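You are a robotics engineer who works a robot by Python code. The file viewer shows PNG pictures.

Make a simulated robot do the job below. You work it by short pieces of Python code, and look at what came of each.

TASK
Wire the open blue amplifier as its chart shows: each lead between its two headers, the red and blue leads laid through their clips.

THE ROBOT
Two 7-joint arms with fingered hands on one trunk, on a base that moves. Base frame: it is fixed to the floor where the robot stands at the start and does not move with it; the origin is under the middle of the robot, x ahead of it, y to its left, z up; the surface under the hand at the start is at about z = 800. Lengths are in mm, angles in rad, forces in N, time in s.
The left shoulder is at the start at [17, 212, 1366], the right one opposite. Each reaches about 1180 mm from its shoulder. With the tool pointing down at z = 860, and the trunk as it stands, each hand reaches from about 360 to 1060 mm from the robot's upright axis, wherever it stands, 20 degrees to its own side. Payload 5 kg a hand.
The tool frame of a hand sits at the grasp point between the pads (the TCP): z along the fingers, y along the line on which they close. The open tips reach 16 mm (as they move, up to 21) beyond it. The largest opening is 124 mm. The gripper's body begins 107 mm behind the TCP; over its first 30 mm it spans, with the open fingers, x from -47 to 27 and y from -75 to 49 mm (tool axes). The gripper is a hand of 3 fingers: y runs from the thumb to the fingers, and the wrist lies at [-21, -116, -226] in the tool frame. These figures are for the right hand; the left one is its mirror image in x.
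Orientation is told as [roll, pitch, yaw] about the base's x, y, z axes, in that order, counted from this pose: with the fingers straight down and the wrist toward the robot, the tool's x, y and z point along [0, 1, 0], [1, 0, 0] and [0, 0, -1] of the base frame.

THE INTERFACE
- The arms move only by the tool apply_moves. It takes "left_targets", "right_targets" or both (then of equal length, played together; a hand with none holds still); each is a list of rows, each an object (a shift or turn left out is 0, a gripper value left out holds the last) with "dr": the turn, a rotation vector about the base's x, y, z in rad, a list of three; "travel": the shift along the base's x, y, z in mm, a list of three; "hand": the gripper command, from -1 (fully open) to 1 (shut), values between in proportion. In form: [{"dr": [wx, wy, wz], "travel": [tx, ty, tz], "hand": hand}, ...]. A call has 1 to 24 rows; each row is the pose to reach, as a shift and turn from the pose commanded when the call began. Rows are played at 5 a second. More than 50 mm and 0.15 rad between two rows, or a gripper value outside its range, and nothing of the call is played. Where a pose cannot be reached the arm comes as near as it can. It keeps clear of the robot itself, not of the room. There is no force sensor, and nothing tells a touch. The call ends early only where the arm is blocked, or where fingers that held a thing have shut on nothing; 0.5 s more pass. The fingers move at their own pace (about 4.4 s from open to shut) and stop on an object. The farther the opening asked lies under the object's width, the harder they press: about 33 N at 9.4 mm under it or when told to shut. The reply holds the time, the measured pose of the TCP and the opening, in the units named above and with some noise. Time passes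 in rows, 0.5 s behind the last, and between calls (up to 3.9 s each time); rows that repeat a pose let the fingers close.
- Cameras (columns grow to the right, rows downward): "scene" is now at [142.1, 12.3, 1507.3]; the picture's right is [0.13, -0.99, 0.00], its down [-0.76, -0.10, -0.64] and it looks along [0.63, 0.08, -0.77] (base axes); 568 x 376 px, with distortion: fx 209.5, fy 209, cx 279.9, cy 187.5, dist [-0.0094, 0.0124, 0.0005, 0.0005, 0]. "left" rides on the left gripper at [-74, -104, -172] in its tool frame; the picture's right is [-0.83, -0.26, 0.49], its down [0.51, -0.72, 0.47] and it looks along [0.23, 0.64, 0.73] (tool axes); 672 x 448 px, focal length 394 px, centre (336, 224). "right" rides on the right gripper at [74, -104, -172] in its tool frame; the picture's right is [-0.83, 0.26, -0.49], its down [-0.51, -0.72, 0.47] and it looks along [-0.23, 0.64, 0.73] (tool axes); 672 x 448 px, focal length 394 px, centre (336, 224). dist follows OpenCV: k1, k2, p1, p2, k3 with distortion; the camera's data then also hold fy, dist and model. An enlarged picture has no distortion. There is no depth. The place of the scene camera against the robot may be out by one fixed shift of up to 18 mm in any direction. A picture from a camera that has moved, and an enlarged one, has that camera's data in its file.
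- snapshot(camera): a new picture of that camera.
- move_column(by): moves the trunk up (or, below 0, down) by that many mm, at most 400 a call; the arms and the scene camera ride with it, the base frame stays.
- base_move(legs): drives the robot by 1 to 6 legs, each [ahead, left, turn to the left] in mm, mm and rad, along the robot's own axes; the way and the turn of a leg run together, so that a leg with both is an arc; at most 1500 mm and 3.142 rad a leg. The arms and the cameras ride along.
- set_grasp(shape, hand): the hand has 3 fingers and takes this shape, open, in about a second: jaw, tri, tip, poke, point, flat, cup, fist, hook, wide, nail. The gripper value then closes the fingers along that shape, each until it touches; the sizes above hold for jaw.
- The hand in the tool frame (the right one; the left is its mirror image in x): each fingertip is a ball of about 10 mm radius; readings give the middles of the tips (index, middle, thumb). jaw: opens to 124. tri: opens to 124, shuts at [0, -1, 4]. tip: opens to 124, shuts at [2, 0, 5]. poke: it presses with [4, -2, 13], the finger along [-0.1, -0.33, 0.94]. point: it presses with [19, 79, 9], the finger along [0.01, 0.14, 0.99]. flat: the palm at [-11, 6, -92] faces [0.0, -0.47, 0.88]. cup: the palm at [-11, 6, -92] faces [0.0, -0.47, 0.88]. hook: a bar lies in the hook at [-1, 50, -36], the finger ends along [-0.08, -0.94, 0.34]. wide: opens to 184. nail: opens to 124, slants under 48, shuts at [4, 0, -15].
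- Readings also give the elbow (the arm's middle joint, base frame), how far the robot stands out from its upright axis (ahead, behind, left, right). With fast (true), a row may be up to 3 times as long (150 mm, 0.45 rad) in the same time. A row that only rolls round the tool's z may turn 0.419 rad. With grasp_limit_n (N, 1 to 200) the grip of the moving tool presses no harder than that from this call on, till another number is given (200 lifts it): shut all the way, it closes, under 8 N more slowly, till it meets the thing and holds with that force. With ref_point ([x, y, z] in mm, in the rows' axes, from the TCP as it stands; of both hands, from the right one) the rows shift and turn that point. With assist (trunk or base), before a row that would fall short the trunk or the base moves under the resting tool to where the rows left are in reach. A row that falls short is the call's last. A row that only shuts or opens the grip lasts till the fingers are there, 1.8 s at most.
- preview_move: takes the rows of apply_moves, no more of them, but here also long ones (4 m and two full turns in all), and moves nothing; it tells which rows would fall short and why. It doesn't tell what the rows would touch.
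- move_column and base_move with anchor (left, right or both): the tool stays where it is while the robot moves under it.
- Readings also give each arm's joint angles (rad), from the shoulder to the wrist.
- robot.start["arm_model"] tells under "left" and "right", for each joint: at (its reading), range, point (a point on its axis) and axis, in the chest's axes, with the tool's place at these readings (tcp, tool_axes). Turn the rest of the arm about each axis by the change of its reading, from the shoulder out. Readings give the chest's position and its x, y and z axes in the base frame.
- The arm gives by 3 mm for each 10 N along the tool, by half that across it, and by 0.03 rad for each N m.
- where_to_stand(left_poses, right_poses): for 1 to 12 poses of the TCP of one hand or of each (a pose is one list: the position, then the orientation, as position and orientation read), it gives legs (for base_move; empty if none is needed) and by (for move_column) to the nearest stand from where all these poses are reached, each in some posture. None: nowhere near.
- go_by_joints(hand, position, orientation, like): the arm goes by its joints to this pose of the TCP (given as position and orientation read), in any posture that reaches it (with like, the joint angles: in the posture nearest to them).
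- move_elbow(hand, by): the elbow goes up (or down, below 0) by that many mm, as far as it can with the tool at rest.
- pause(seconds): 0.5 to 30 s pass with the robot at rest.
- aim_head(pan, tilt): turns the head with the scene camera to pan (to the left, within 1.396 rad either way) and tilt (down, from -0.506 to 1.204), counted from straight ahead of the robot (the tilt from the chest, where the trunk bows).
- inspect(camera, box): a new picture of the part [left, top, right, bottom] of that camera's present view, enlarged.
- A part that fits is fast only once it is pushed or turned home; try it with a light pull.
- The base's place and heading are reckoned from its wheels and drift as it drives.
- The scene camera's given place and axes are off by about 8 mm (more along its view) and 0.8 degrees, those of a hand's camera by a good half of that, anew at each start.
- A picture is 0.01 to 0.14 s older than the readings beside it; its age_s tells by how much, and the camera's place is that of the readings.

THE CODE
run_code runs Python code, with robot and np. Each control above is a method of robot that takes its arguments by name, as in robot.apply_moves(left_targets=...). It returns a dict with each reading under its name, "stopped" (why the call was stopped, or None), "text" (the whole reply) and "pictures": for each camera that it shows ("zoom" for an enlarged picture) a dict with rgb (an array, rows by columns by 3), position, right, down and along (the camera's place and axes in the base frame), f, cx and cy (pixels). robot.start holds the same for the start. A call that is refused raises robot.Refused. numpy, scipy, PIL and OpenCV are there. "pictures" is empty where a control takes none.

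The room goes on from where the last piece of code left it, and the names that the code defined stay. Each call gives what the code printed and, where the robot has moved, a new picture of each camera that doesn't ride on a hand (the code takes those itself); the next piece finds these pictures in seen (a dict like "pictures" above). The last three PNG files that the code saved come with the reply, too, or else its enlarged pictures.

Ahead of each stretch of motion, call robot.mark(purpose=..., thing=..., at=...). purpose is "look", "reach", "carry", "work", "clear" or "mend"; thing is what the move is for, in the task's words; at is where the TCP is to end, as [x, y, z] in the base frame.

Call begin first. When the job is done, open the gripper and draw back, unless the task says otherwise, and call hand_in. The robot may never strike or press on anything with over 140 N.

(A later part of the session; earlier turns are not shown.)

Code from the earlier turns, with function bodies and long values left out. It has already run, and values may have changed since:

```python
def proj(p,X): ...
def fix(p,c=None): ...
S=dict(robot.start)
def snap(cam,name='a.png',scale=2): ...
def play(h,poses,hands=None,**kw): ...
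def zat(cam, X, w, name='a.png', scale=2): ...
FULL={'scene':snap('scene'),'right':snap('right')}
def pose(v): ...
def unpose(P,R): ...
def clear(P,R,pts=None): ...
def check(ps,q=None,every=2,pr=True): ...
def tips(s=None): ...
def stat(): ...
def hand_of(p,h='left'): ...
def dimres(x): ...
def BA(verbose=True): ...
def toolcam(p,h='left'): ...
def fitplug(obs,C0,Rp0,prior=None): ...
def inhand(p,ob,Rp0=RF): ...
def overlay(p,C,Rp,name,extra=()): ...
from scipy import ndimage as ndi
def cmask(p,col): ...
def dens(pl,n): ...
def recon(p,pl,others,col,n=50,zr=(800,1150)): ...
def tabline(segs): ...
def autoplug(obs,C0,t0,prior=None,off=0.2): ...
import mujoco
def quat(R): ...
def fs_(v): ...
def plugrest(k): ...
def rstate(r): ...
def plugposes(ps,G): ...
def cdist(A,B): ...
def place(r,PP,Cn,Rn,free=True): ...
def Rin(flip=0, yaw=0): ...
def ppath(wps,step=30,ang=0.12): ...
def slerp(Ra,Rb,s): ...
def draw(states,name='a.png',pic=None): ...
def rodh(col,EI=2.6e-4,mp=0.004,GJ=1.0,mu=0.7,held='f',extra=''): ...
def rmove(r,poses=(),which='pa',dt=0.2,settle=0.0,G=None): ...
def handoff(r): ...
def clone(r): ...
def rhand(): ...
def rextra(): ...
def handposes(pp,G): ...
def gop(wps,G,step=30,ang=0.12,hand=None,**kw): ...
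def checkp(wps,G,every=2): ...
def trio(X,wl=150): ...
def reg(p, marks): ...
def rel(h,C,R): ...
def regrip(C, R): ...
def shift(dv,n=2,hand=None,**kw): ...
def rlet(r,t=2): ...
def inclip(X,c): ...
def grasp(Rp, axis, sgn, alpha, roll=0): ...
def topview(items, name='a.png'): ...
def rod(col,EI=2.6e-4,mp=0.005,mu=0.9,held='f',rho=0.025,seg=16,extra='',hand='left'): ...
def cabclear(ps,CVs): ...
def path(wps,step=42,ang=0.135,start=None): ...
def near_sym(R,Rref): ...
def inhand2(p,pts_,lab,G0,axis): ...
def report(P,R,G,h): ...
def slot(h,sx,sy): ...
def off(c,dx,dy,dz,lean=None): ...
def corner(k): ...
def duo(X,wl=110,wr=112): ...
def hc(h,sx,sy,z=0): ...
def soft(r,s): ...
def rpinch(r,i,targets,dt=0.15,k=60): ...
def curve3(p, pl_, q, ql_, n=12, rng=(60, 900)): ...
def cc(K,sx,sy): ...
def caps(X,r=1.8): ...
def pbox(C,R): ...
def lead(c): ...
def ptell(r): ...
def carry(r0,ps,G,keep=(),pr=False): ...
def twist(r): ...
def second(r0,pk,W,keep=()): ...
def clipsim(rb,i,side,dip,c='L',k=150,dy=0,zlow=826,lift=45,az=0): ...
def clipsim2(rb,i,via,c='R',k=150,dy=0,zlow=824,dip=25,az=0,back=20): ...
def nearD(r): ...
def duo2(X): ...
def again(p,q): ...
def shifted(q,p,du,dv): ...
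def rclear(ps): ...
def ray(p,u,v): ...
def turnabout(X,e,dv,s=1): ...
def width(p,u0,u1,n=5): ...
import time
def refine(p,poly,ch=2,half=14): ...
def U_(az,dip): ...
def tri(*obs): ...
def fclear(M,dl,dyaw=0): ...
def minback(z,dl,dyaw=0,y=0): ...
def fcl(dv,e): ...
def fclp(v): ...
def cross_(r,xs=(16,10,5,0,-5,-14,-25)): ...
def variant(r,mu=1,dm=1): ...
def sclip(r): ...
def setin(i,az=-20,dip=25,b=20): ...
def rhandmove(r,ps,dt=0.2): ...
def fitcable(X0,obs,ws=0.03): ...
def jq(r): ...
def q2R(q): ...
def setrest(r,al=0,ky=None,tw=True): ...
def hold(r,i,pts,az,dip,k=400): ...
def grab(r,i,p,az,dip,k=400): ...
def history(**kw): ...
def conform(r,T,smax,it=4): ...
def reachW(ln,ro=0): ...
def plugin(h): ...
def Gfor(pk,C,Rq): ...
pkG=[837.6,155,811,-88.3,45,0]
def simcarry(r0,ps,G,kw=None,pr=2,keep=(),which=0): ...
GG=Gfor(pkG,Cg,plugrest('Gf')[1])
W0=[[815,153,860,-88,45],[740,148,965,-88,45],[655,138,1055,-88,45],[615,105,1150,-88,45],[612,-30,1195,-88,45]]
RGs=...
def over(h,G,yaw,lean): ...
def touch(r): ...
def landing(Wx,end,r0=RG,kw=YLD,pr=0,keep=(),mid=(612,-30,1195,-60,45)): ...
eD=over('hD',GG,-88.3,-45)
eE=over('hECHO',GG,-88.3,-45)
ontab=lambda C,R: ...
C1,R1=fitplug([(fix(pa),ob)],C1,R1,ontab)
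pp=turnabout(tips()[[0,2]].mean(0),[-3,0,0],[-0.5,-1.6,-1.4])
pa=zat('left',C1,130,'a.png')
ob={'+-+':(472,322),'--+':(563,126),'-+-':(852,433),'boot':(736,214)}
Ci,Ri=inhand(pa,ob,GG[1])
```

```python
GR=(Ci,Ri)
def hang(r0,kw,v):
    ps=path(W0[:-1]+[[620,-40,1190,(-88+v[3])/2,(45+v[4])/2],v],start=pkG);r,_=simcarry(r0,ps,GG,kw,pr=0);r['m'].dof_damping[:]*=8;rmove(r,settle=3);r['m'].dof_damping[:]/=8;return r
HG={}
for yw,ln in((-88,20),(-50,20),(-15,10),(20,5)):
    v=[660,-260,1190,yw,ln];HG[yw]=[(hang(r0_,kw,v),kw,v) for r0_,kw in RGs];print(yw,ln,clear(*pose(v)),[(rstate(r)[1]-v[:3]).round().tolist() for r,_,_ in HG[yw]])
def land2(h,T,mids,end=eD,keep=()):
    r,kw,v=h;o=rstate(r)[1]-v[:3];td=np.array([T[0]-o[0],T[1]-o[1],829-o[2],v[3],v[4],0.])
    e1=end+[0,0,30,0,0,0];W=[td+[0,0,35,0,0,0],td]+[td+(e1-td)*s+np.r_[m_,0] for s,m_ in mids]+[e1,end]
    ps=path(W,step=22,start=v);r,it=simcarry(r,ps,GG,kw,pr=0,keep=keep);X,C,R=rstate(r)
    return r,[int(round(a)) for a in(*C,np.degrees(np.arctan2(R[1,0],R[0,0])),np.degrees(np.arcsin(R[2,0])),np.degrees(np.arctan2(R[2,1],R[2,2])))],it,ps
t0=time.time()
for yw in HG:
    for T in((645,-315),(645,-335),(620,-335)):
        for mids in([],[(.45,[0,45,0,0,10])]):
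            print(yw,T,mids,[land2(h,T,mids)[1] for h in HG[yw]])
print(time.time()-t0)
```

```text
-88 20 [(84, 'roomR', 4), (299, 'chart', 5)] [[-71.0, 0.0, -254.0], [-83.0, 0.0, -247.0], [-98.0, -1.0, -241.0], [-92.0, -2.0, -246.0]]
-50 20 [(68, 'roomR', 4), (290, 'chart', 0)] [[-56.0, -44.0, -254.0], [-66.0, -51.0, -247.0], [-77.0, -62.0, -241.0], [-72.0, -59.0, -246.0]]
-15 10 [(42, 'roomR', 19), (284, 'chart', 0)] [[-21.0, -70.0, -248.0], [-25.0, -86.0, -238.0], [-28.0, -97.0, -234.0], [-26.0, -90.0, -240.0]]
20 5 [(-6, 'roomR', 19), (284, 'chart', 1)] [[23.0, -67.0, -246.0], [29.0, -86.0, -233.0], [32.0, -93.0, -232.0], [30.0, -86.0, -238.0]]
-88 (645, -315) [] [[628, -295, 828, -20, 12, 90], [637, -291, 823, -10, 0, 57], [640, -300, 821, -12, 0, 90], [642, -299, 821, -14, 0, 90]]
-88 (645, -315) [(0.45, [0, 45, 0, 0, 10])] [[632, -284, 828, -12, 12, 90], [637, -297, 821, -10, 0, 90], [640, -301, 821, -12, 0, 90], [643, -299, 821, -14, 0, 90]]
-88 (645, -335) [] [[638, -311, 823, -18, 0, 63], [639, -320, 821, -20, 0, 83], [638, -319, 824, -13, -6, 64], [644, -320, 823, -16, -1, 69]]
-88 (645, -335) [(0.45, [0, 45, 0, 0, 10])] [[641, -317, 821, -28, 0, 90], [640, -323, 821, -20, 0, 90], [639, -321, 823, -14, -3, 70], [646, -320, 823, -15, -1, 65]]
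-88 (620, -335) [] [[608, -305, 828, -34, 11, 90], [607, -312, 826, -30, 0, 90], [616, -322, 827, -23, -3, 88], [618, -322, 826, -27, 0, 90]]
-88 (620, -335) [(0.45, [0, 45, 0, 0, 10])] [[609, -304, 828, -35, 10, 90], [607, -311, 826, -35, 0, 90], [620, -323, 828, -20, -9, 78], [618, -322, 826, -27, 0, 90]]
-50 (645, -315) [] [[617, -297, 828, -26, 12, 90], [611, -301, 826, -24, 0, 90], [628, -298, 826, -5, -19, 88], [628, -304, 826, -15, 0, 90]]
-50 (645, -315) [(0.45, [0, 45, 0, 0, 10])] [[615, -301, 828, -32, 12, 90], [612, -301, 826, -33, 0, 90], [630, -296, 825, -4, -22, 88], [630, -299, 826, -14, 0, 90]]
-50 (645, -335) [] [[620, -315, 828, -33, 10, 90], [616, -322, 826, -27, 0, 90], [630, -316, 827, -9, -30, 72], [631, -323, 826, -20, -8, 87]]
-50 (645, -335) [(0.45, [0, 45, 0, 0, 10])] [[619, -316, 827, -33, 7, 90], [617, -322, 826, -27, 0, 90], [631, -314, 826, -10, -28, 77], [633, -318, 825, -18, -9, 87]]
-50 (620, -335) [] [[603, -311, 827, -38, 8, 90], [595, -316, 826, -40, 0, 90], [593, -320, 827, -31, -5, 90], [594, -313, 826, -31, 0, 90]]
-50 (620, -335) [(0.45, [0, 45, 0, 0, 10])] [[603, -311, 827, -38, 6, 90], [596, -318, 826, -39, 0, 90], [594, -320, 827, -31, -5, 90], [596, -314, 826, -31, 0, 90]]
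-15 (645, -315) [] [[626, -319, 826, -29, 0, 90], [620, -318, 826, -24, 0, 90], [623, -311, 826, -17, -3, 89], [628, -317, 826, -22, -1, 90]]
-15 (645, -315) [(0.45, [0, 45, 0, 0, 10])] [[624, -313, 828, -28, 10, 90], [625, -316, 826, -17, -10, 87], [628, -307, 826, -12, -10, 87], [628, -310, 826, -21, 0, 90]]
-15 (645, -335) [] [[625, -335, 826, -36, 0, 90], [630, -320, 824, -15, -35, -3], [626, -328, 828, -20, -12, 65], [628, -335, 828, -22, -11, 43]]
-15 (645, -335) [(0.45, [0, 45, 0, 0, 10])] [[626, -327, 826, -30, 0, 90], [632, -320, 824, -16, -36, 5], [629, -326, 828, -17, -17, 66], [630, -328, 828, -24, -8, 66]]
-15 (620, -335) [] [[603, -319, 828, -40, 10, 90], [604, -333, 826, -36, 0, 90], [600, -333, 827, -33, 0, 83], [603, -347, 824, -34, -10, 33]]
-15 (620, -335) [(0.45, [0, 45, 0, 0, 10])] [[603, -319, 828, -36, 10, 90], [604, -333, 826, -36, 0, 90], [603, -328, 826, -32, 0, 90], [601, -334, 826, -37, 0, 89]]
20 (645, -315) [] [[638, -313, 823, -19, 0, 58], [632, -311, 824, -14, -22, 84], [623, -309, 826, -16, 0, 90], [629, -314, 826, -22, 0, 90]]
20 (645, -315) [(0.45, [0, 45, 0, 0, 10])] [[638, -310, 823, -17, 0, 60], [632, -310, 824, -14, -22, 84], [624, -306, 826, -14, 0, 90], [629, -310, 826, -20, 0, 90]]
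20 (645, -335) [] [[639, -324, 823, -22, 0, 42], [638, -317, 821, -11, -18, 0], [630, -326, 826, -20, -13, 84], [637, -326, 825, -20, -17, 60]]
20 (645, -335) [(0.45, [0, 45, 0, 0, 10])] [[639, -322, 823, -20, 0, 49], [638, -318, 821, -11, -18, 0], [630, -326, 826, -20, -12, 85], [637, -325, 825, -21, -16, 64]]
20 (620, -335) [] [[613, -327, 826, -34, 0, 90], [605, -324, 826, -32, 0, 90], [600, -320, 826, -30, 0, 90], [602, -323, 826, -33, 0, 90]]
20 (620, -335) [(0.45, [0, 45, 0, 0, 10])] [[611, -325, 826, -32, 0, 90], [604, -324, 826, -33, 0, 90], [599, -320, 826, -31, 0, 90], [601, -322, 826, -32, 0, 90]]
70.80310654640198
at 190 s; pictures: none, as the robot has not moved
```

```python
HA={}
for yw,ln,v in((-88,35,[750,-130,1190]),(-130,35,[735,-180,1190]),(-170,35,[690,-200,1190])):
    v=v+[yw,ln];HA[yw]=[(hang(r0_,kw,v),kw,v) for r0_,kw in RGs];print(yw,ln,clear(*pose(v)),[(rstate(r)[1]-v[:3]).round().tolist() for r,_,_ in HA[yw]])
for yw in HA:
    for T in((690,-125),(675,-135),(700,-105)):
        for mids in([],[(.45,[0,-45,0,0,10])]):
            o=[land2(h,T,mids,eE) for h in HA[yw]];print(yw,T,mids,[a[1] for a in o],[touch(a[0]) for a in o])
            if T==(690,-125) and mids: topview([a[2][-1] for a in o],{-88:'a.png',-130:'b.png',-170:'c.png'}[yw])
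```

```text
-88 35 [(211, 'roomR', 4), (217, 'chart', 5)] [[-72.0, -0.0, -262.0], [-79.0, -0.0, -258.0], [-93.0, -1.0, -252.0], [-87.0, -1.0, -256.0]]
-130 35 [(188, 'roomR', 12), (221, 'chart', 5)] [[-53.0, 46.0, -262.0], [-58.0, 51.0, -258.0], [-70.0, 61.0, -252.0], [-66.0, 58.0, -256.0]]
-170 35 [(181, 'roomR', 0), (195, 'roomF', 18)] [[-11.0, 71.0, -262.0], [-12.0, 78.0, -258.0], [-15.0, 94.0, -251.0], [-13.0, 87.0, -256.0]]
-88 (690, -125) [] [[676, -160, 820, 0, -9, 0], [673, -162, 821, -4, -18, 0], [662, -164, 824, -6, -17, -2], [665, -165, 824, -5, -12, -6]] [[34, 4], [33, 5], [26, 12], [27, 12]]
-88 (690, -125) [(0.45, [0, -45, 0, 0, 10])] [[686, -158, 822, 6, -27, 0], [680, -159, 821, -3, -14, 0], [667, -161, 823, -6, -25, -3], [668, -153, 826, 7, -14, -20]] [[52, 3], [37, 3], [30, 10], [34, 3]]
-88 (675, -135) [] [[663, -170, 824, -6, -10, -1], [666, -168, 823, -10, -27, -5], [649, -166, 826, -9, -9, -1], [653, -162, 828, 2, 1, -32]] [[29, 12], [35, 10], [23, 19], [39, 32]]
-88 (675, -135) [(0.45, [0, -45, 0, 0, 10])] [[666, -164, 823, 3, -13, 0], [666, -166, 823, -6, -26, -4], [651, -166, 826, -11, -14, 0], [653, -166, 826, -4, 0, -10]] [[35, 4], [35, 9], [22, 17], [33, 27]]
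-88 (700, -105) [] [[687, -146, 822, 7, -22, 0], [682, -148, 821, 3, -14, 0], [674, -147, 820, 3, -6, 0], [673, -147, 821, 2, -10, -2]] [[42, 3], [36, 2], [27, 9], [26, 10]]
-88 (700, -105) [(0.45, [0, -45, 0, 0, 10])] [[692, -137, 822, 18, -27, 0], [687, -148, 821, 3, -17, 0], [676, -146, 819, 4, -5, 0], [676, -146, 820, 2, -8, 0]] [[56, 3], [42, 3], [28, 7], [27, 9]]
-130 (690, -125) [] [[674, -156, 821, 6, -15, 1], [672, -153, 821, 2, -17, 0], [664, -147, 823, 0, -27, -1], [664, -150, 824, 1, -2, 0]] [[33, 5], [31, 5], [27, 12], [28, 23]]
-130 (690, -125) [(0.45, [0, -45, 0, 0, 10])] [[676, -155, 820, 2, -6, 0], [672, -150, 819, 3, -2, 0], [667, -145, 822, 3, -25, 0], [665, -150, 824, 1, -2, 0]] [[33, 3], [28, 5], [27, 10], [27, 21]]
-130 (675, -135) [] [[662, -157, 824, 0, -7, 0], [660, -159, 825, -7, -16, -2], [650, -152, 826, -1, -12, 0], [653, -154, 826, 5, 0, -16]] [[26, 17], [24, 12], [19, 19], [34, 30]]
-130 (675, -135) [(0.45, [0, -45, 0, 0, 10])] [[664, -158, 824, 1, -8, 0], [664, -161, 824, -9, -28, -5], [657, -150, 826, -2, -19, -1], [654, -155, 824, 0, 0, 0]] [[26, 14], [33, 12], [21, 16], [30, 27]]
-130 (700, -105) [] [[681, -140, 820, 9, -6, 0], [682, -138, 821, 8, -15, 0], [671, -131, 821, 11, -16, 3], [673, -139, 821, 9, -14, 2]] [[32, 4], [36, 3], [24, 8], [25, 11]]
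-130 (700, -105) [(0.45, [0, -45, 0, 0, 10])] [[688, -138, 822, 12, -21, 0], [688, -135, 821, 10, -18, 1], [673, -132, 821, 10, -16, 1], [673, -135, 820, 7, -8, 0]] [[42, 3], [42, 3], [25, 7], [24, 11]]
-170 (690, -125) [] [[671, -151, 822, 7, -15, 1], [671, -142, 821, 5, -18, 1], [667, -132, 822, 10, -22, 3], [668, -144, 823, 5, -11, 1]] [[28, 10], [29, 6], [23, 10], [23, 14]]
-170 (690, -125) [(0.45, [0, -45, 0, 0, 10])] [[672, -149, 819, 2, -5, 0], [672, -145, 819, 6, -3, 0], [669, -135, 822, 7, -20, 2], [669, -143, 823, 5, -11, 1]] [[26, 11], [28, 5], [23, 10], [23, 14]]
-170 (675, -135) [] [[661, -147, 824, 7, 0, 0], [665, -144, 823, 1, -32, 0], [661, -140, 825, 3, -25, 1], [660, -141, 824, 9, 0, 0]] [[33, 29], [33, 13], [23, 14], [30, 28]]
-170 (675, -135) [(0.45, [0, -45, 0, 0, 10])] [[660, -154, 824, 3, 0, 0], [665, -150, 823, -2, -31, -2], [663, -143, 824, 0, -32, -1], [660, -146, 824, 4, 0, 0]] [[32, 26], [33, 13], [29, 14], [29, 27]]
-170 (700, -105) [] [[679, -134, 820, 13, -7, 0], [680, -128, 821, 14, -16, 0], [674, -118, 820, 17, -6, 0], [669, -131, 823, 12, -11, 2]] [[31, 4], [35, 3], [24, 6], [22, 14]]
-170 (700, -105) [(0.45, [0, -45, 0, 0, 10])] [[684, -133, 821, 14, -19, 0], [686, -131, 822, 12, -18, 3], [676, -122, 820, 14, -7, 0], [670, -132, 823, 12, -11, 2]] [[37, 3], [40, 4], [25, 5], [22, 14]]
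at 190 s; pictures: a.png, b.png, c.png
```

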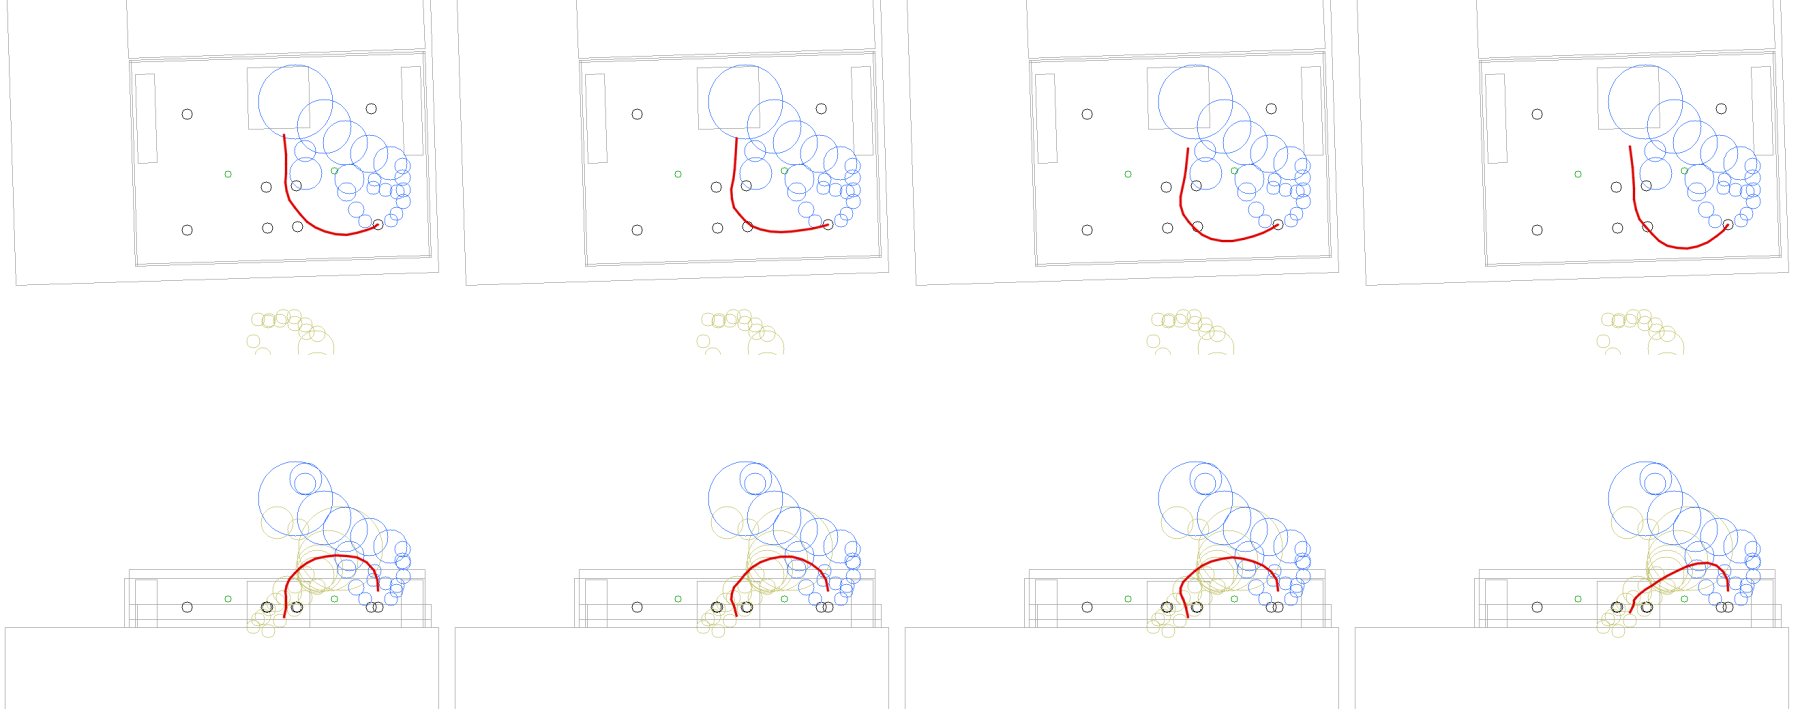

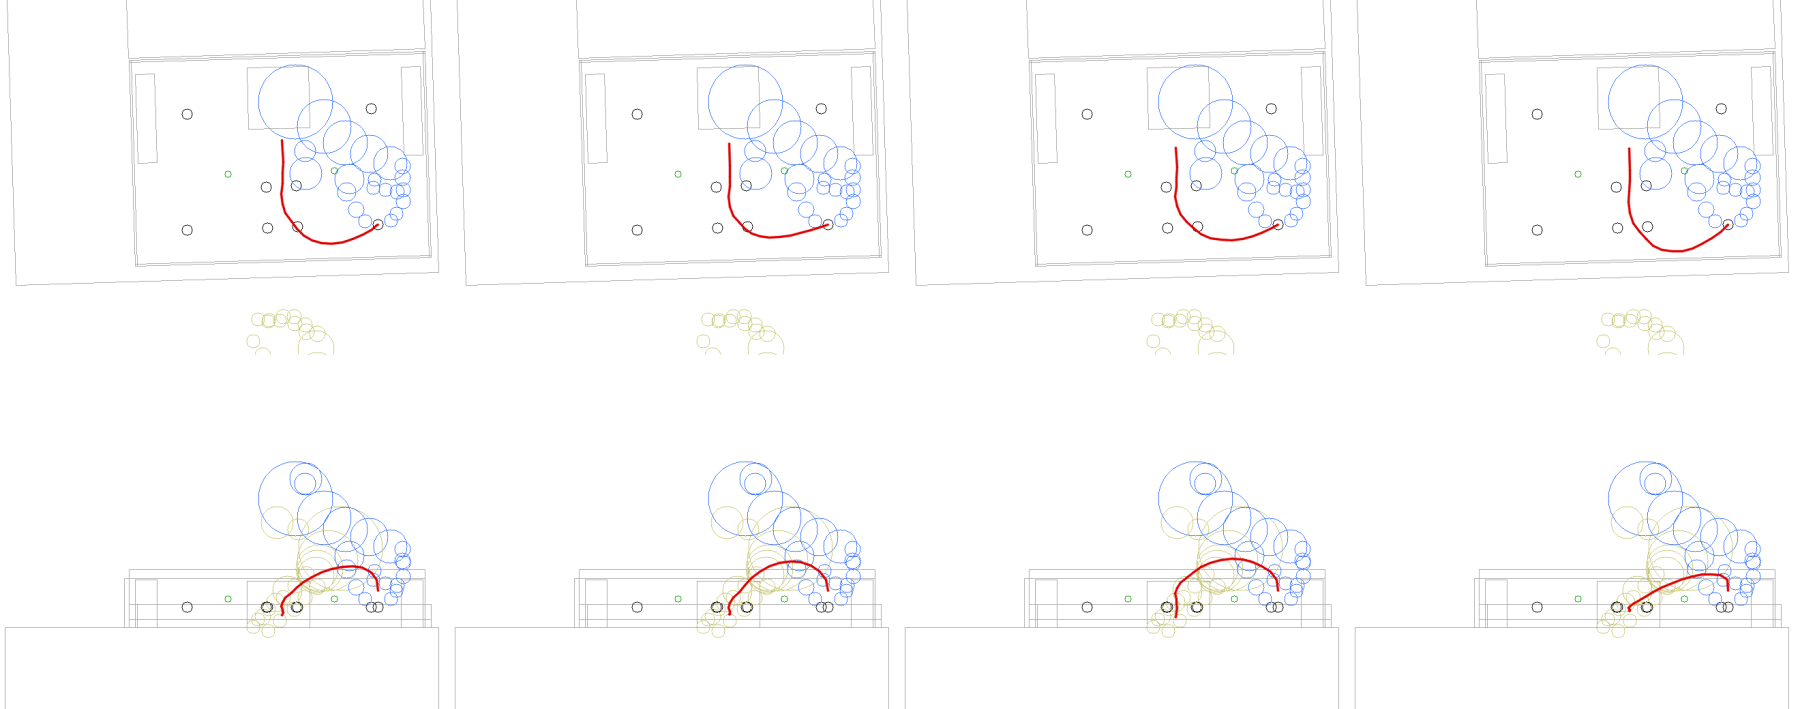

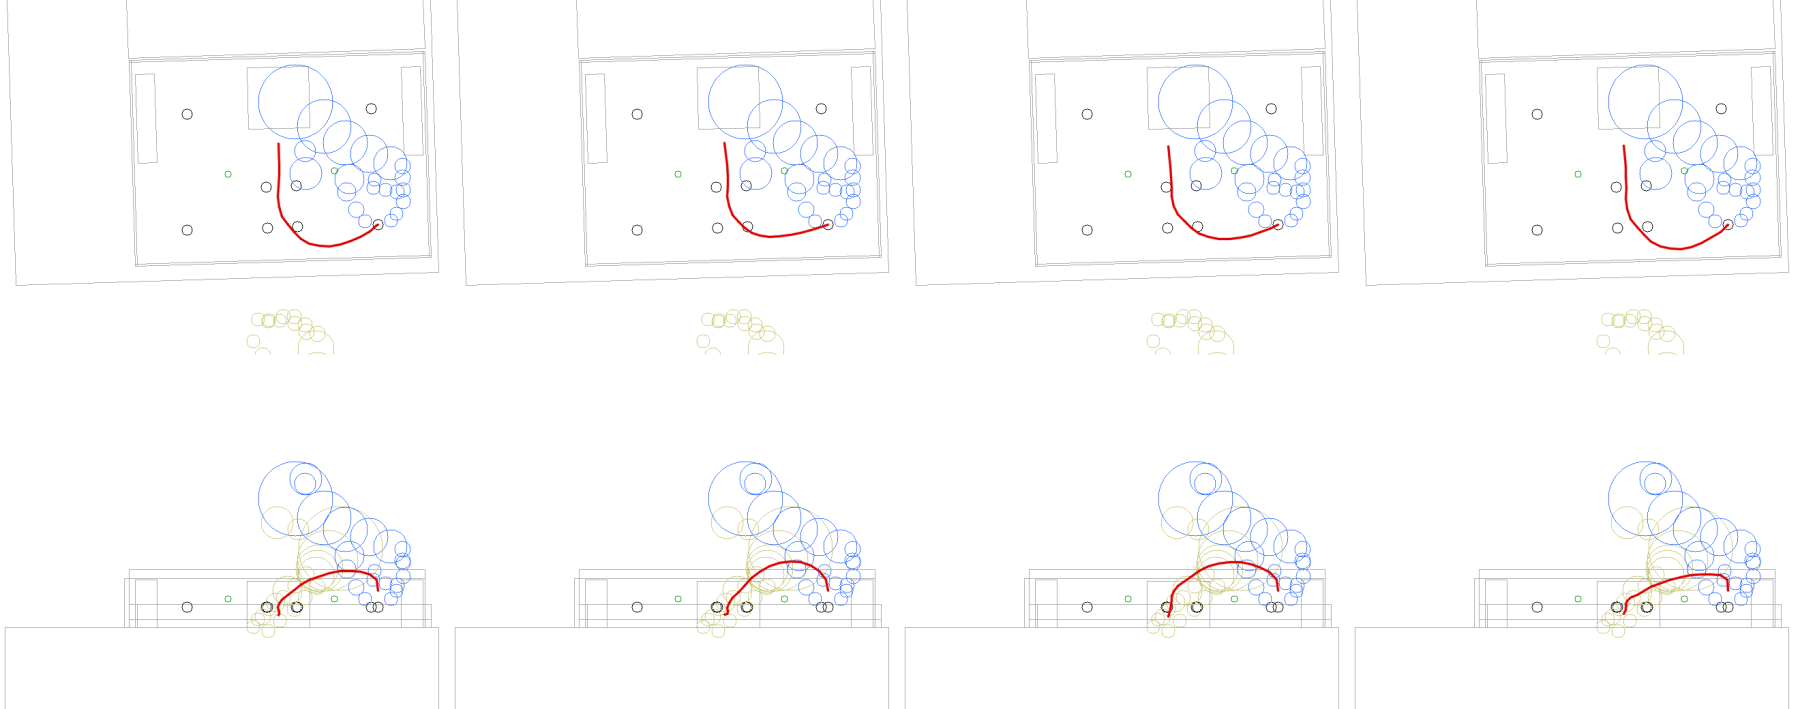

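```python
def cforce(r):
    m,D=r['m'],r['d'];f=np.zeros(6);o=[0,None]
    for i in range(D.ncon):
        c=D.contact[i]
        for g in(c.geom1,c.geom2):
            if m.geom_bodyid[g]==0 and m.geom_type[g]==3 and c.pos[2]>.815:
                mujoco.mj_contactForce(m,D,i,f);o=[o[0]+f[0]*1000,(c.pos*1000).round().astype(int).tolist()]
    return o
def land3(h,T,mids,end):
    r,kw,v=h;o=rstate(r)[1]-v[:3];td=np.array([T[0]-o[0],T[1]-o[1],829-o[2],v[3],v[4],0.])
    e1=end+[0,0,26,0,0,0];W=[td+[0,0,35,0,0,0],td]+[td+(e1-td)*s+np.r_[m_,0] for s,m_ in mids]+[e1,end]
    ps=path(W,step=22,start=v);r=variant(r,r['m'].geom_friction[0,0]);F=[]
    for pp in plugposes(ps,GG): rmove(r,[pp],0,G=GG);kw and setrest(r,**kw);F.append(cforce(r))
    rmove(r,settle=1.5);X,C,R=rstate(r);fm=max(F,key=lambda a:a[0])
    return r,[int(round(a)) for a in(*C[:2],np.degrees(np.arctan2(R[1,0],R[0,0])),np.degrees(np.arcsin(R[2,0])),np.degrees(np.arctan2(R[2,1],R[2,2])))],(round(fm[0]),fm[1],round(cforce(r)[0]))
for yw in(-88,-130):
    for T in((697,-112),(702,-125)):
        for mids in([],[(.5,[-35,0,0,0,0])],[(.5,[-35,0,10,0,-15])],[(.55,[-45,0,0,0,15])]):
            o=[land3(h,T,mids,eE) for h in HA[yw]];print(yw,T,mids,[a[1] for a in o],'\n      ',[a[2] for a in o])
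```

```text
-88 (697, -112) [] [[682, -149, 3, -7, 0], [679, -152, 1, -13, 0], [671, -153, 3, -18, 0], [672, -156, 1, -15, -3]] 
       [(45, [586, -192, 892], 0), (15, [570, -181, 883], 10), (0, None, 0), (27, [566, -180, 874], 0)]
-88 (697, -112) [(0.5, [-35, 0, 0, 0, 0])] [[681, -150, 3, -8, 0], [675, -152, -1, -4, 0], [670, -156, 2, -19, 0], [673, -156, 1, -16, -7]] 
       [(36, [567, -180, 876], 0), (0, None, 0), (0, None, 0), (29, [565, -179, 868], 0)]
-88 (697, -112) [(0.5, [-35, 0, 10, 0, -15])] [[684, -150, 2, -23, 0], [675, -146, 1, -5, 0], [670, -155, 1, -13, 0], [673, -154, 3, -17, -12]] 
       [(53, [569, -181, 883], 43), (0, None, 0), (0, None, 0), (39, [565, -179, 866], 0)]
-88 (697, -112) [(0.55, [-45, 0, 0, 0, 15])] [[681, -148, 3, -8, 0], [674, -152, 0, -3, 0], [669, -154, 1, -21, 0], [672, -157, 0, -15, -2]] 
       [(63, [565, -178, 865], 0), (0, None, 0), (0, None, 0), (48, [566, -177, 860], 0)]
-88 (702, -125) [] [[672, -160, 1, -16, 0], [673, -157, -2, -17, 0], [670, -156, 1, -19, 0], [666, -161, -4, -12, -3]] 
       [(29, [576, -185, 889], 0), (0, None, 0), (0, None, 0), (14, [567, -180, 876], 0)]
-88 (702, -125) [(0.5, [-35, 0, 0, 0, 0])] [[670, -160, 2, -15, 0], [672, -159, -4, -18, 0], [669, -159, -1, -20, -1], [665, -159, -2, -12, -8]] 
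       [(20, [570, -181, 882], 0), (0, None, 0), (0, None, 0), (16, [566, -178, 860], 0)]
-88 (702, -125) [(0.5, [-35, 0, 10, 0, -15])] [[673, -161, 7, -17, 0], [670, -151, -2, -20, 0], [668, -158, 0, -11, 0], [665, -158, -2, -13, -12]] 
       [(31, [566, -178, 863], 0), (0, None, 0), (0, None, 0), (17, [566, -177, 859], 0)]
-88 (702, -125) [(0.55, [-45, 0, 0, 0, 15])] [[671, -161, 1, -15, 0], [672, -159, -3, -18, 0], [668, -159, -2, -22, -1], [667, -159, -2, -12, -3]] 
       [(25, [566, -177, 860], 0), (0, None, 0), (0, None, 0), (27, [566, -178, 860], 0)]
-130 (697, -112) [] [[678, -145, 7, -7, 0], [678, -144, 5, -13, 0], [669, -136, 8, -19, 2], [671, -145, 6, -13, 1]] 
       [(20, [570, -182, 883], 0), (16, [569, -181, 883], 8), (0, None, 0), (23, [567, -180, 878], 0)]
-130 (697, -112) [(0.5, [-35, 0, 0, 0, 0])] [[677, -146, 7, -8, 0], [674, -145, 6, -3, 0], [668, -136, 9, -20, 3], [669, -144, 6, -12, 1]] 
       [(23, [565, -180, 871], 0), (46, [566, -180, 875], 0), (0, None, 0), (7, [565, -180, 871], 0)]
-130 (697, -112) [(0.5, [-35, 0, 10, 0, -15])] [[679, -143, 8, -9, 0], [673, -134, 10, -8, 0], [668, -137, 10, -19, 3], [671, -143, 7, -14, 1]] 
       [(29, [566, -180, 875], 0), (0, None, 0), (0, None, 0), (21, [566, -180, 873], 0)]
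-130 (697, -112) [(0.55, [-45, 0, 0, 0, 15])] [[677, -145, 8, -9, 0], [673, -145, 6, -3, 0], [668, -138, 6, -22, 2], [668, -142, 6, -11, 1]] 
       [(40, [565, -178, 863], 0), (0, None, 0), (0, None, 0), (6, [565, -179, 866], 0)]
-130 (702, -125) [] [[679, -155, 1, -7, 0], [673, -142, 6, -17, 0], [673, -138, 8, -17, 0], [667, -139, 8, -11, 1]] 
       [(21, [571, -182, 884], 0), (0, None, 0), (0, None, 0), (6, [569, -181, 883], 0)]
-130 (702, -125) [(0.5, [-35, 0, 0, 0, 0])] [[678, -156, 1, -8, 0], [671, -142, 5, -18, 0], [672, -138, 8, -16, 1], [663, -138, 10, 0, 0]] 
       [(27, [566, -180, 873], 0), (0, None, 0), (0, None, 0), (0, None, 0)]
-130 (702, -125) [(0.5, [-35, 0, 10, 0, -15])] [[679, -154, 2, -9, 0], [669, -133, 10, -19, 3], [671, -138, 11, -16, 3], [664, -136, 10, 0, -2]] 
       [(41, [567, -180, 876], 0), (0, None, 0), (0, None, 0), (10, [567, -180, 876], 0)]
-130 (702, -125) [(0.55, [-45, 0, 0, 0, 15])] [[678, -155, 2, -8, 0], [671, -143, 5, -18, 0], [671, -140, 6, -18, 1], [667, -136, 9, -10, 1]] 
       [(42, [565, -179, 866], 0), (0, None, 0), (0, None, 0), (0, None, 0)]
at 190 s; pictures: none, as the robot has not moved
```

```python
W=[[818,151,858,-87,45,-2],[742,146,962,-88,45,0],[658,136,1052,-88,45,0],[622,108,1148,-88,44,0],[670,0,1200,-88,40,0],[745,-100,1190,-88,36,0],[765,-120,1160,-88,35,0]]
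ps=path(W,step=38);print(len(ps));check(ps,every=4)
for r0_,kw in RGs[::3]: r,_=simcarry(r0_,path(W,step=38,start=pkG),GG,kw,pr=2)
```

```text
19
3 [763 148 936 -88  45   0] [ 1.33  0.85 -1.64  2.01  0.42 -0.54 -0.12] [ 433  648 1225] err 0.0 [(80, 'wallB', 0), (85, 'sinkL', 0)]
7 [ 661  137 1046  -88   45    0] [ 1.42  0.94 -1.59  2.36  0.47 -0.8  -0.05] [ 414  678 1264] err 0.0 [(177, 'sinkL', 0), (209, 'wallL', 0)]
11 [ 630   81 1172  -88   43    0] [ 1.64  0.81 -1.48  2.45  0.76 -1.03  0.03] [ 474  634 1329] err 0.0 [(294, 'sinkL', 0), (309, 'chart', 0)]
15 [ 700  -45 1198  -88   38    0] [ 1.71  0.49 -1.46  2.12  0.91 -1.05  0.01] [ 560  507 1351] err 0.0 [(263, 'chart', 5), (297, 'roomR', 4)]
18 [ 765 -120 1160  -88   35    0] [ 1.67  0.32 -1.49  1.84  0.95 -0.97 -0.07] [ 586  430 1333] err 0.0 [(189, 'chart', 5), (221, 'roomR', 4)]
1 [808. 150. 874.] free plug [533. 145. 806.] head 176 pitch 0 roll -0 tw 6
3 [763. 147. 934.] free plug [533. 145. 807.] head 177 pitch 4 roll -0 tw -1
5 [713. 143. 989.] free plug [532. 145. 806.] head 177 pitch -0 roll -0 tw -10
7 [ 662.  137. 1044.] free plug [527. 145. 812.] head 177 pitch -35 roll -0 tw -10
9 [ 632.  122. 1111.] free plug [578. 126. 845.] head -29 pitch -85 roll 151 tw 0
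11 [ 632.   80. 1168.] free plug [546.  86. 905.] head -161 pitch -84 roll 17 tw 0
13 [ 662.   17. 1193.] free plug [574.  22. 935.] head -149 pitch -85 roll 30 tw 0
15 [ 702.  -46. 1193.] free plug [654. -52. 933.] head -40 pitch -82 roll 137 tw 0
17 [ 749. -103. 1184.] free plug [636. -94. 934.] head -172 pitch -79 roll 7 tw 0
1 [808. 150. 874.] free plug [526. 145. 807.] head 179 pitch 2 roll -0 tw 1
3 [763. 147. 934.] free plug [509. 146. 807.] head 178 pitch -1 roll -0 tw -3
5 [713. 143. 989.] free plug [494. 148. 810.] head 173 pitch -24 roll -0 tw -10
7 [ 662.  137. 1044.] free plug [491. 148. 816.] head 180 pitch -59 roll -2 tw 1
9 [ 632.  122. 1111.] free plug [603. 116. 851.] head -15 pitch -74 roll 162 tw 0
11 [ 632.   80. 1168.] free plug [474.  97. 933.] head 176 pitch -68 roll -4 tw 1
13 [ 662.   17. 1193.] free plug [617.  11. 936.] head -24 pitch -78 roll 154 tw -1
15 [ 702.  -46. 1193.] free plug [574. -44. 950.] head -169 pitch -77 roll 8 tw 1
17 [ 749. -103. 1184.] free plug [ 674. -100.  931.] head -41 pitch -86 roll 138 tw 0
at 190 s; pictures: none, as the robot has not moved
```

```python
W=[[826,151,858,-87,45,-2],[765,146,958,-88,45,0],[685,138,1042,-88,45,0],[645,115,1135,-88,44,0],[685,0,1200,-88,40,0],[748,-100,1190,-88,36,0],[765,-120,1160,-88,35,0]]
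ps=path(W,step=36);print(len(ps));check(ps,every=4)
robot.mark(purpose='carry',thing='green lead, first plug to ECHO',at=[575,-295,866])
play('left',ps,[1]*len(ps));stat()
FULL['scene']=snap('scene','s.png');pb=zat('scene',[700,-120,1000],200,'b.png');pc=zat('right',[690,-120,880],330,'c.png')
```

```text
20
3 [784 148 933 -88  45   0] [ 1.36  0.83 -1.66  1.96  0.45 -0.51 -0.13] [ 443  641 1230] err 0.0 [(70, 'wallB', 0), (80, 'riser', 0)]
7 [ 690  139 1034  -88   45    0] [ 1.44  0.93 -1.62  2.29  0.49 -0.74 -0.06] [ 421  673 1268] err 0.0 [(166, 'sinkL', 0), (187, 'wallB', 0)]
11 [ 648  100 1154  -88   43    0] [ 1.64  0.86 -1.53  2.42  0.73 -0.95 -0.01] [ 458  651 1328] err 0.0 [(276, 'sinkL', 0), (285, 'chart', 0)]
15 [ 694  -19 1200  -88   39    0] [ 1.73  0.56 -1.49  2.18  0.9  -1.03  0.02] [ 546  534 1361] err 0.0 [(268, 'chart', 5), (323, 'sinkL', 5)]
19 [ 765 -120 1160  -88   35    0] [ 1.7   0.32 -1.52  1.84  0.95 -0.95 -0.05] [ 586  430 1343] err 0.0 [(189, 'chart', 5), (221, 'roomR', 4)]
t 195.1 None cmd [ 765. -120. 1160.  -88.   35.    0.] meas [ 765.47 -119.95 1161.65  -87.83   35.18   -0.21] w 10.9 tips [[-2.4, 14.6, 6.4], [13.0, -2.0, -71.6], [-0.6, -17.2, 3.2]] q [1.709, 0.325, -1.536, 1.843, 0.953, -0.935, -0.042] elb [585.7, 430.9, 1348.2]
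at 196 s; pictures: scene, s.png, b.png, c.png
```

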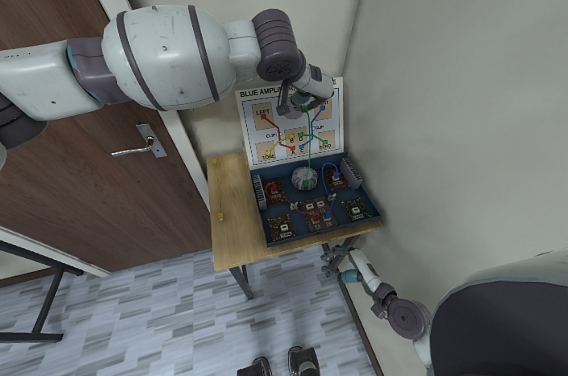

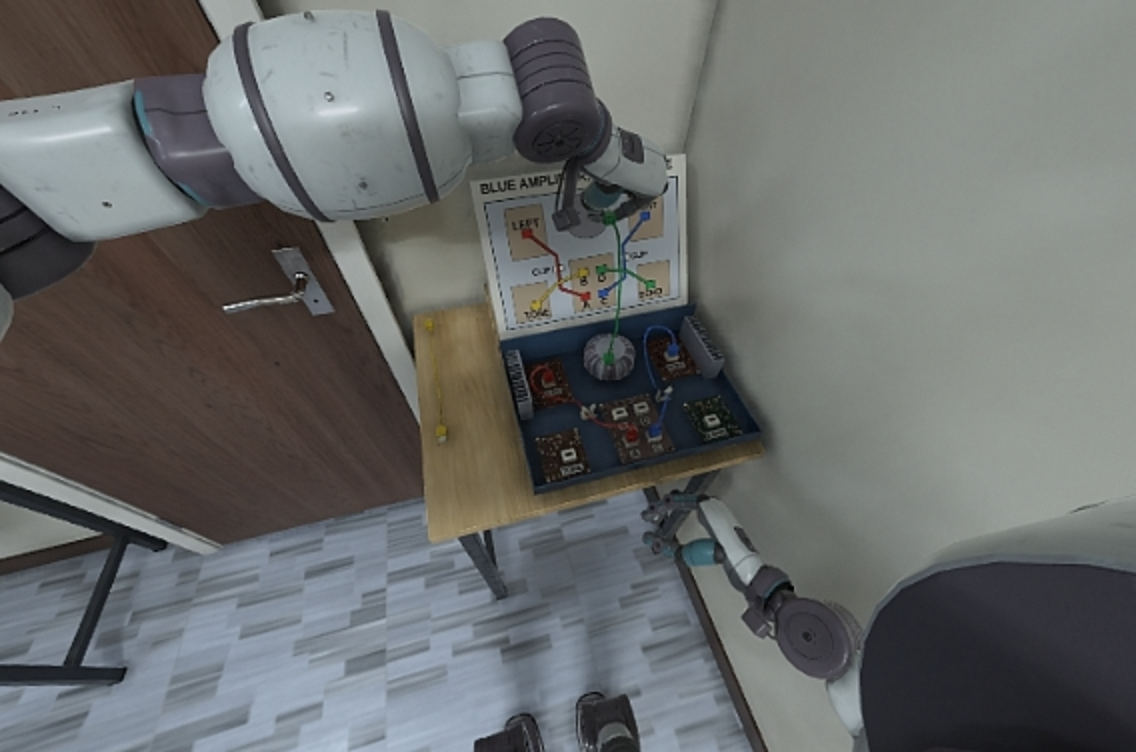

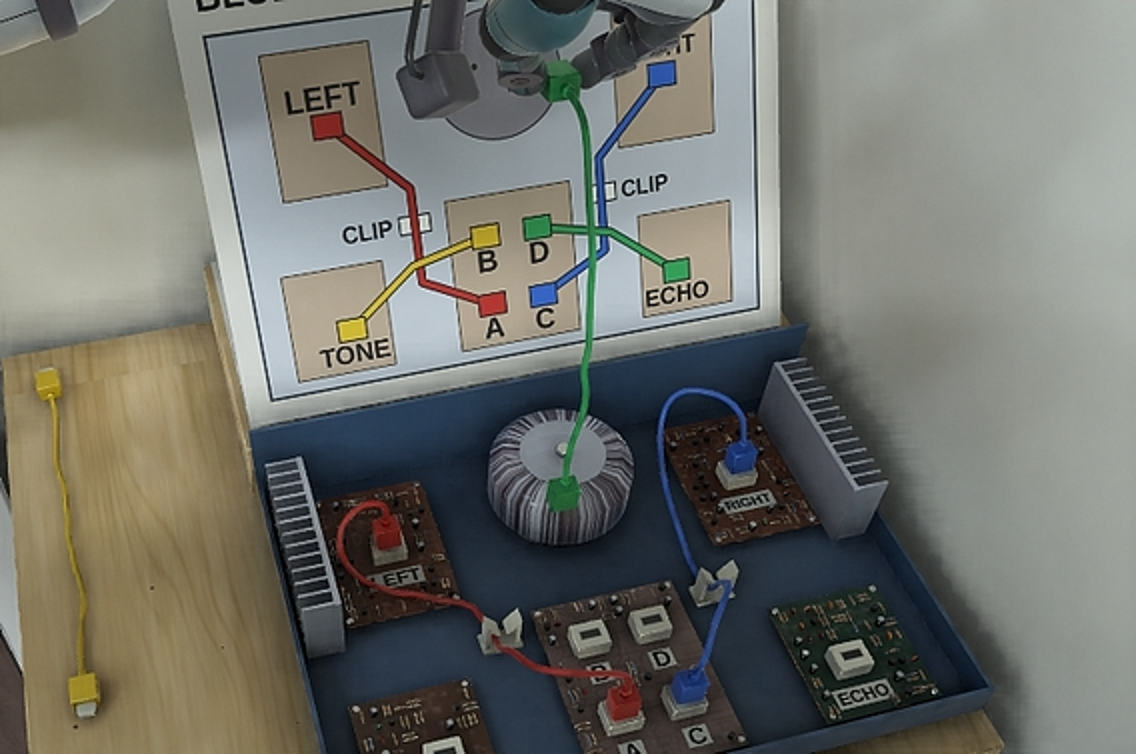

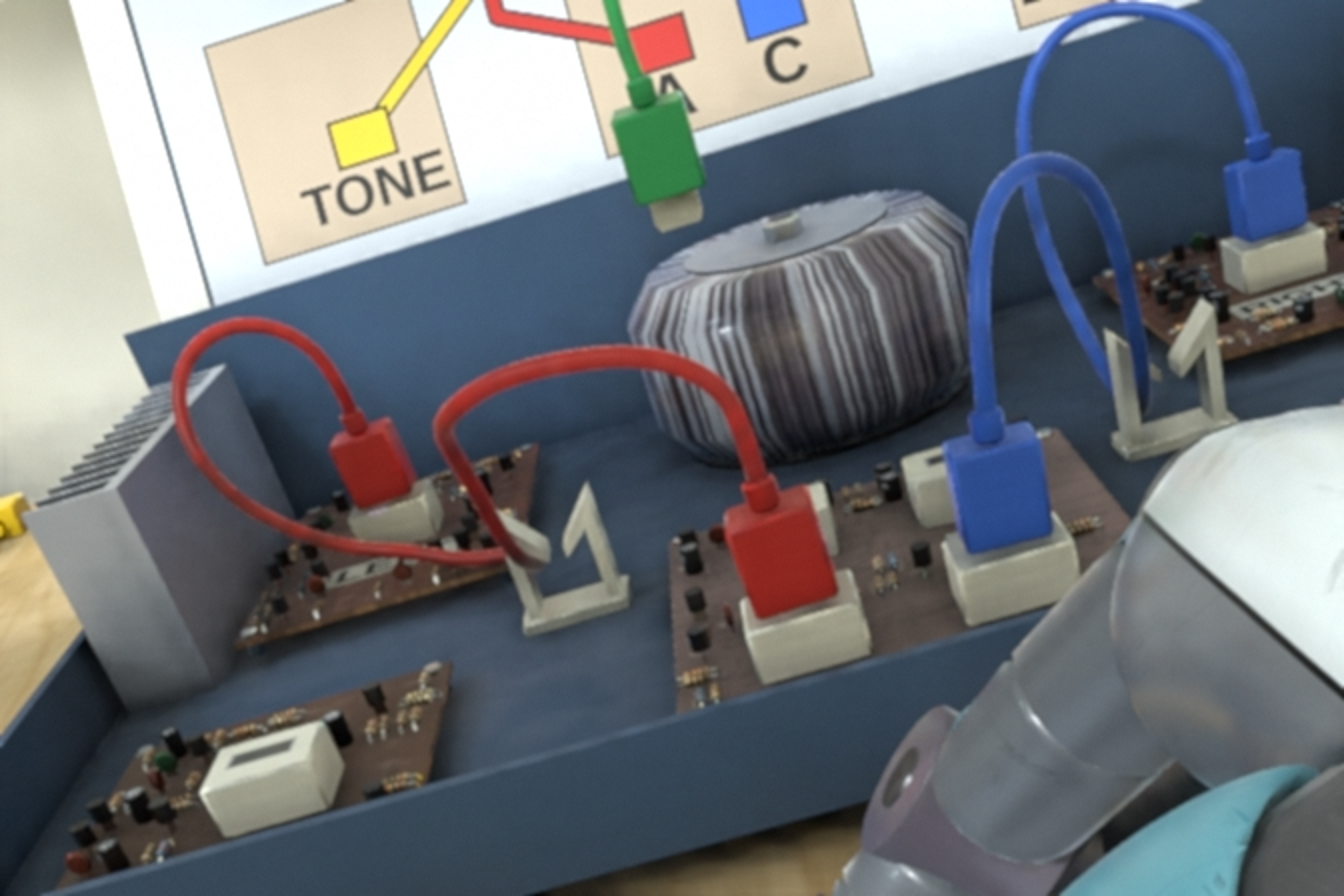

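```python
print(tri((fix(pb),(563,493)),(fix(pc),(658,149))))
def gcent(p,X,rad=30):
    q=fix(p);im=np.asarray(p['rgb']).astype(float);mk=(im[:,:,1]>1.35*im[:,:,0])&(im[:,:,1]>1.25*im[:,:,2]);k=max(3,int(6*q['f']/np.linalg.norm(X-q['position'])))
    mk=ndi.binary_opening(mk,np.ones((k,k)));lab,n=ndi.label(mk);cs=np.array(ndi.center_of_mass(mk,lab,range(1,n+1)))[:,::-1]+.5;return q,cs[np.linalg.norm(cs-proj(q,X),axis=1).argmin()]*2
Xg=np.array([690,-120,900.])
for _ in range(3):
    pb=zat('scene',Xg,90,'b.png');pc=zat('right',Xg,200,'c.png');print(tri(gcent(pb,Xg),gcent(pc,Xg)))
pa=zat('left',tips()[[0,2]].mean(0),130,'a.png')
```

```text
(array([ 689.05, -124.47,  905.02]), [1.27, 1.27])
(array([ 666.65, -120.39,  909.08]), [1.59, 1.59])
(array([ 666.65, -120.39,  909.08]), [1.59, 1.59])
(array([ 666.64, -120.38,  909.08]), [1.59, 1.59])
at 198 s; pictures: b.png, c.png, a.png
```

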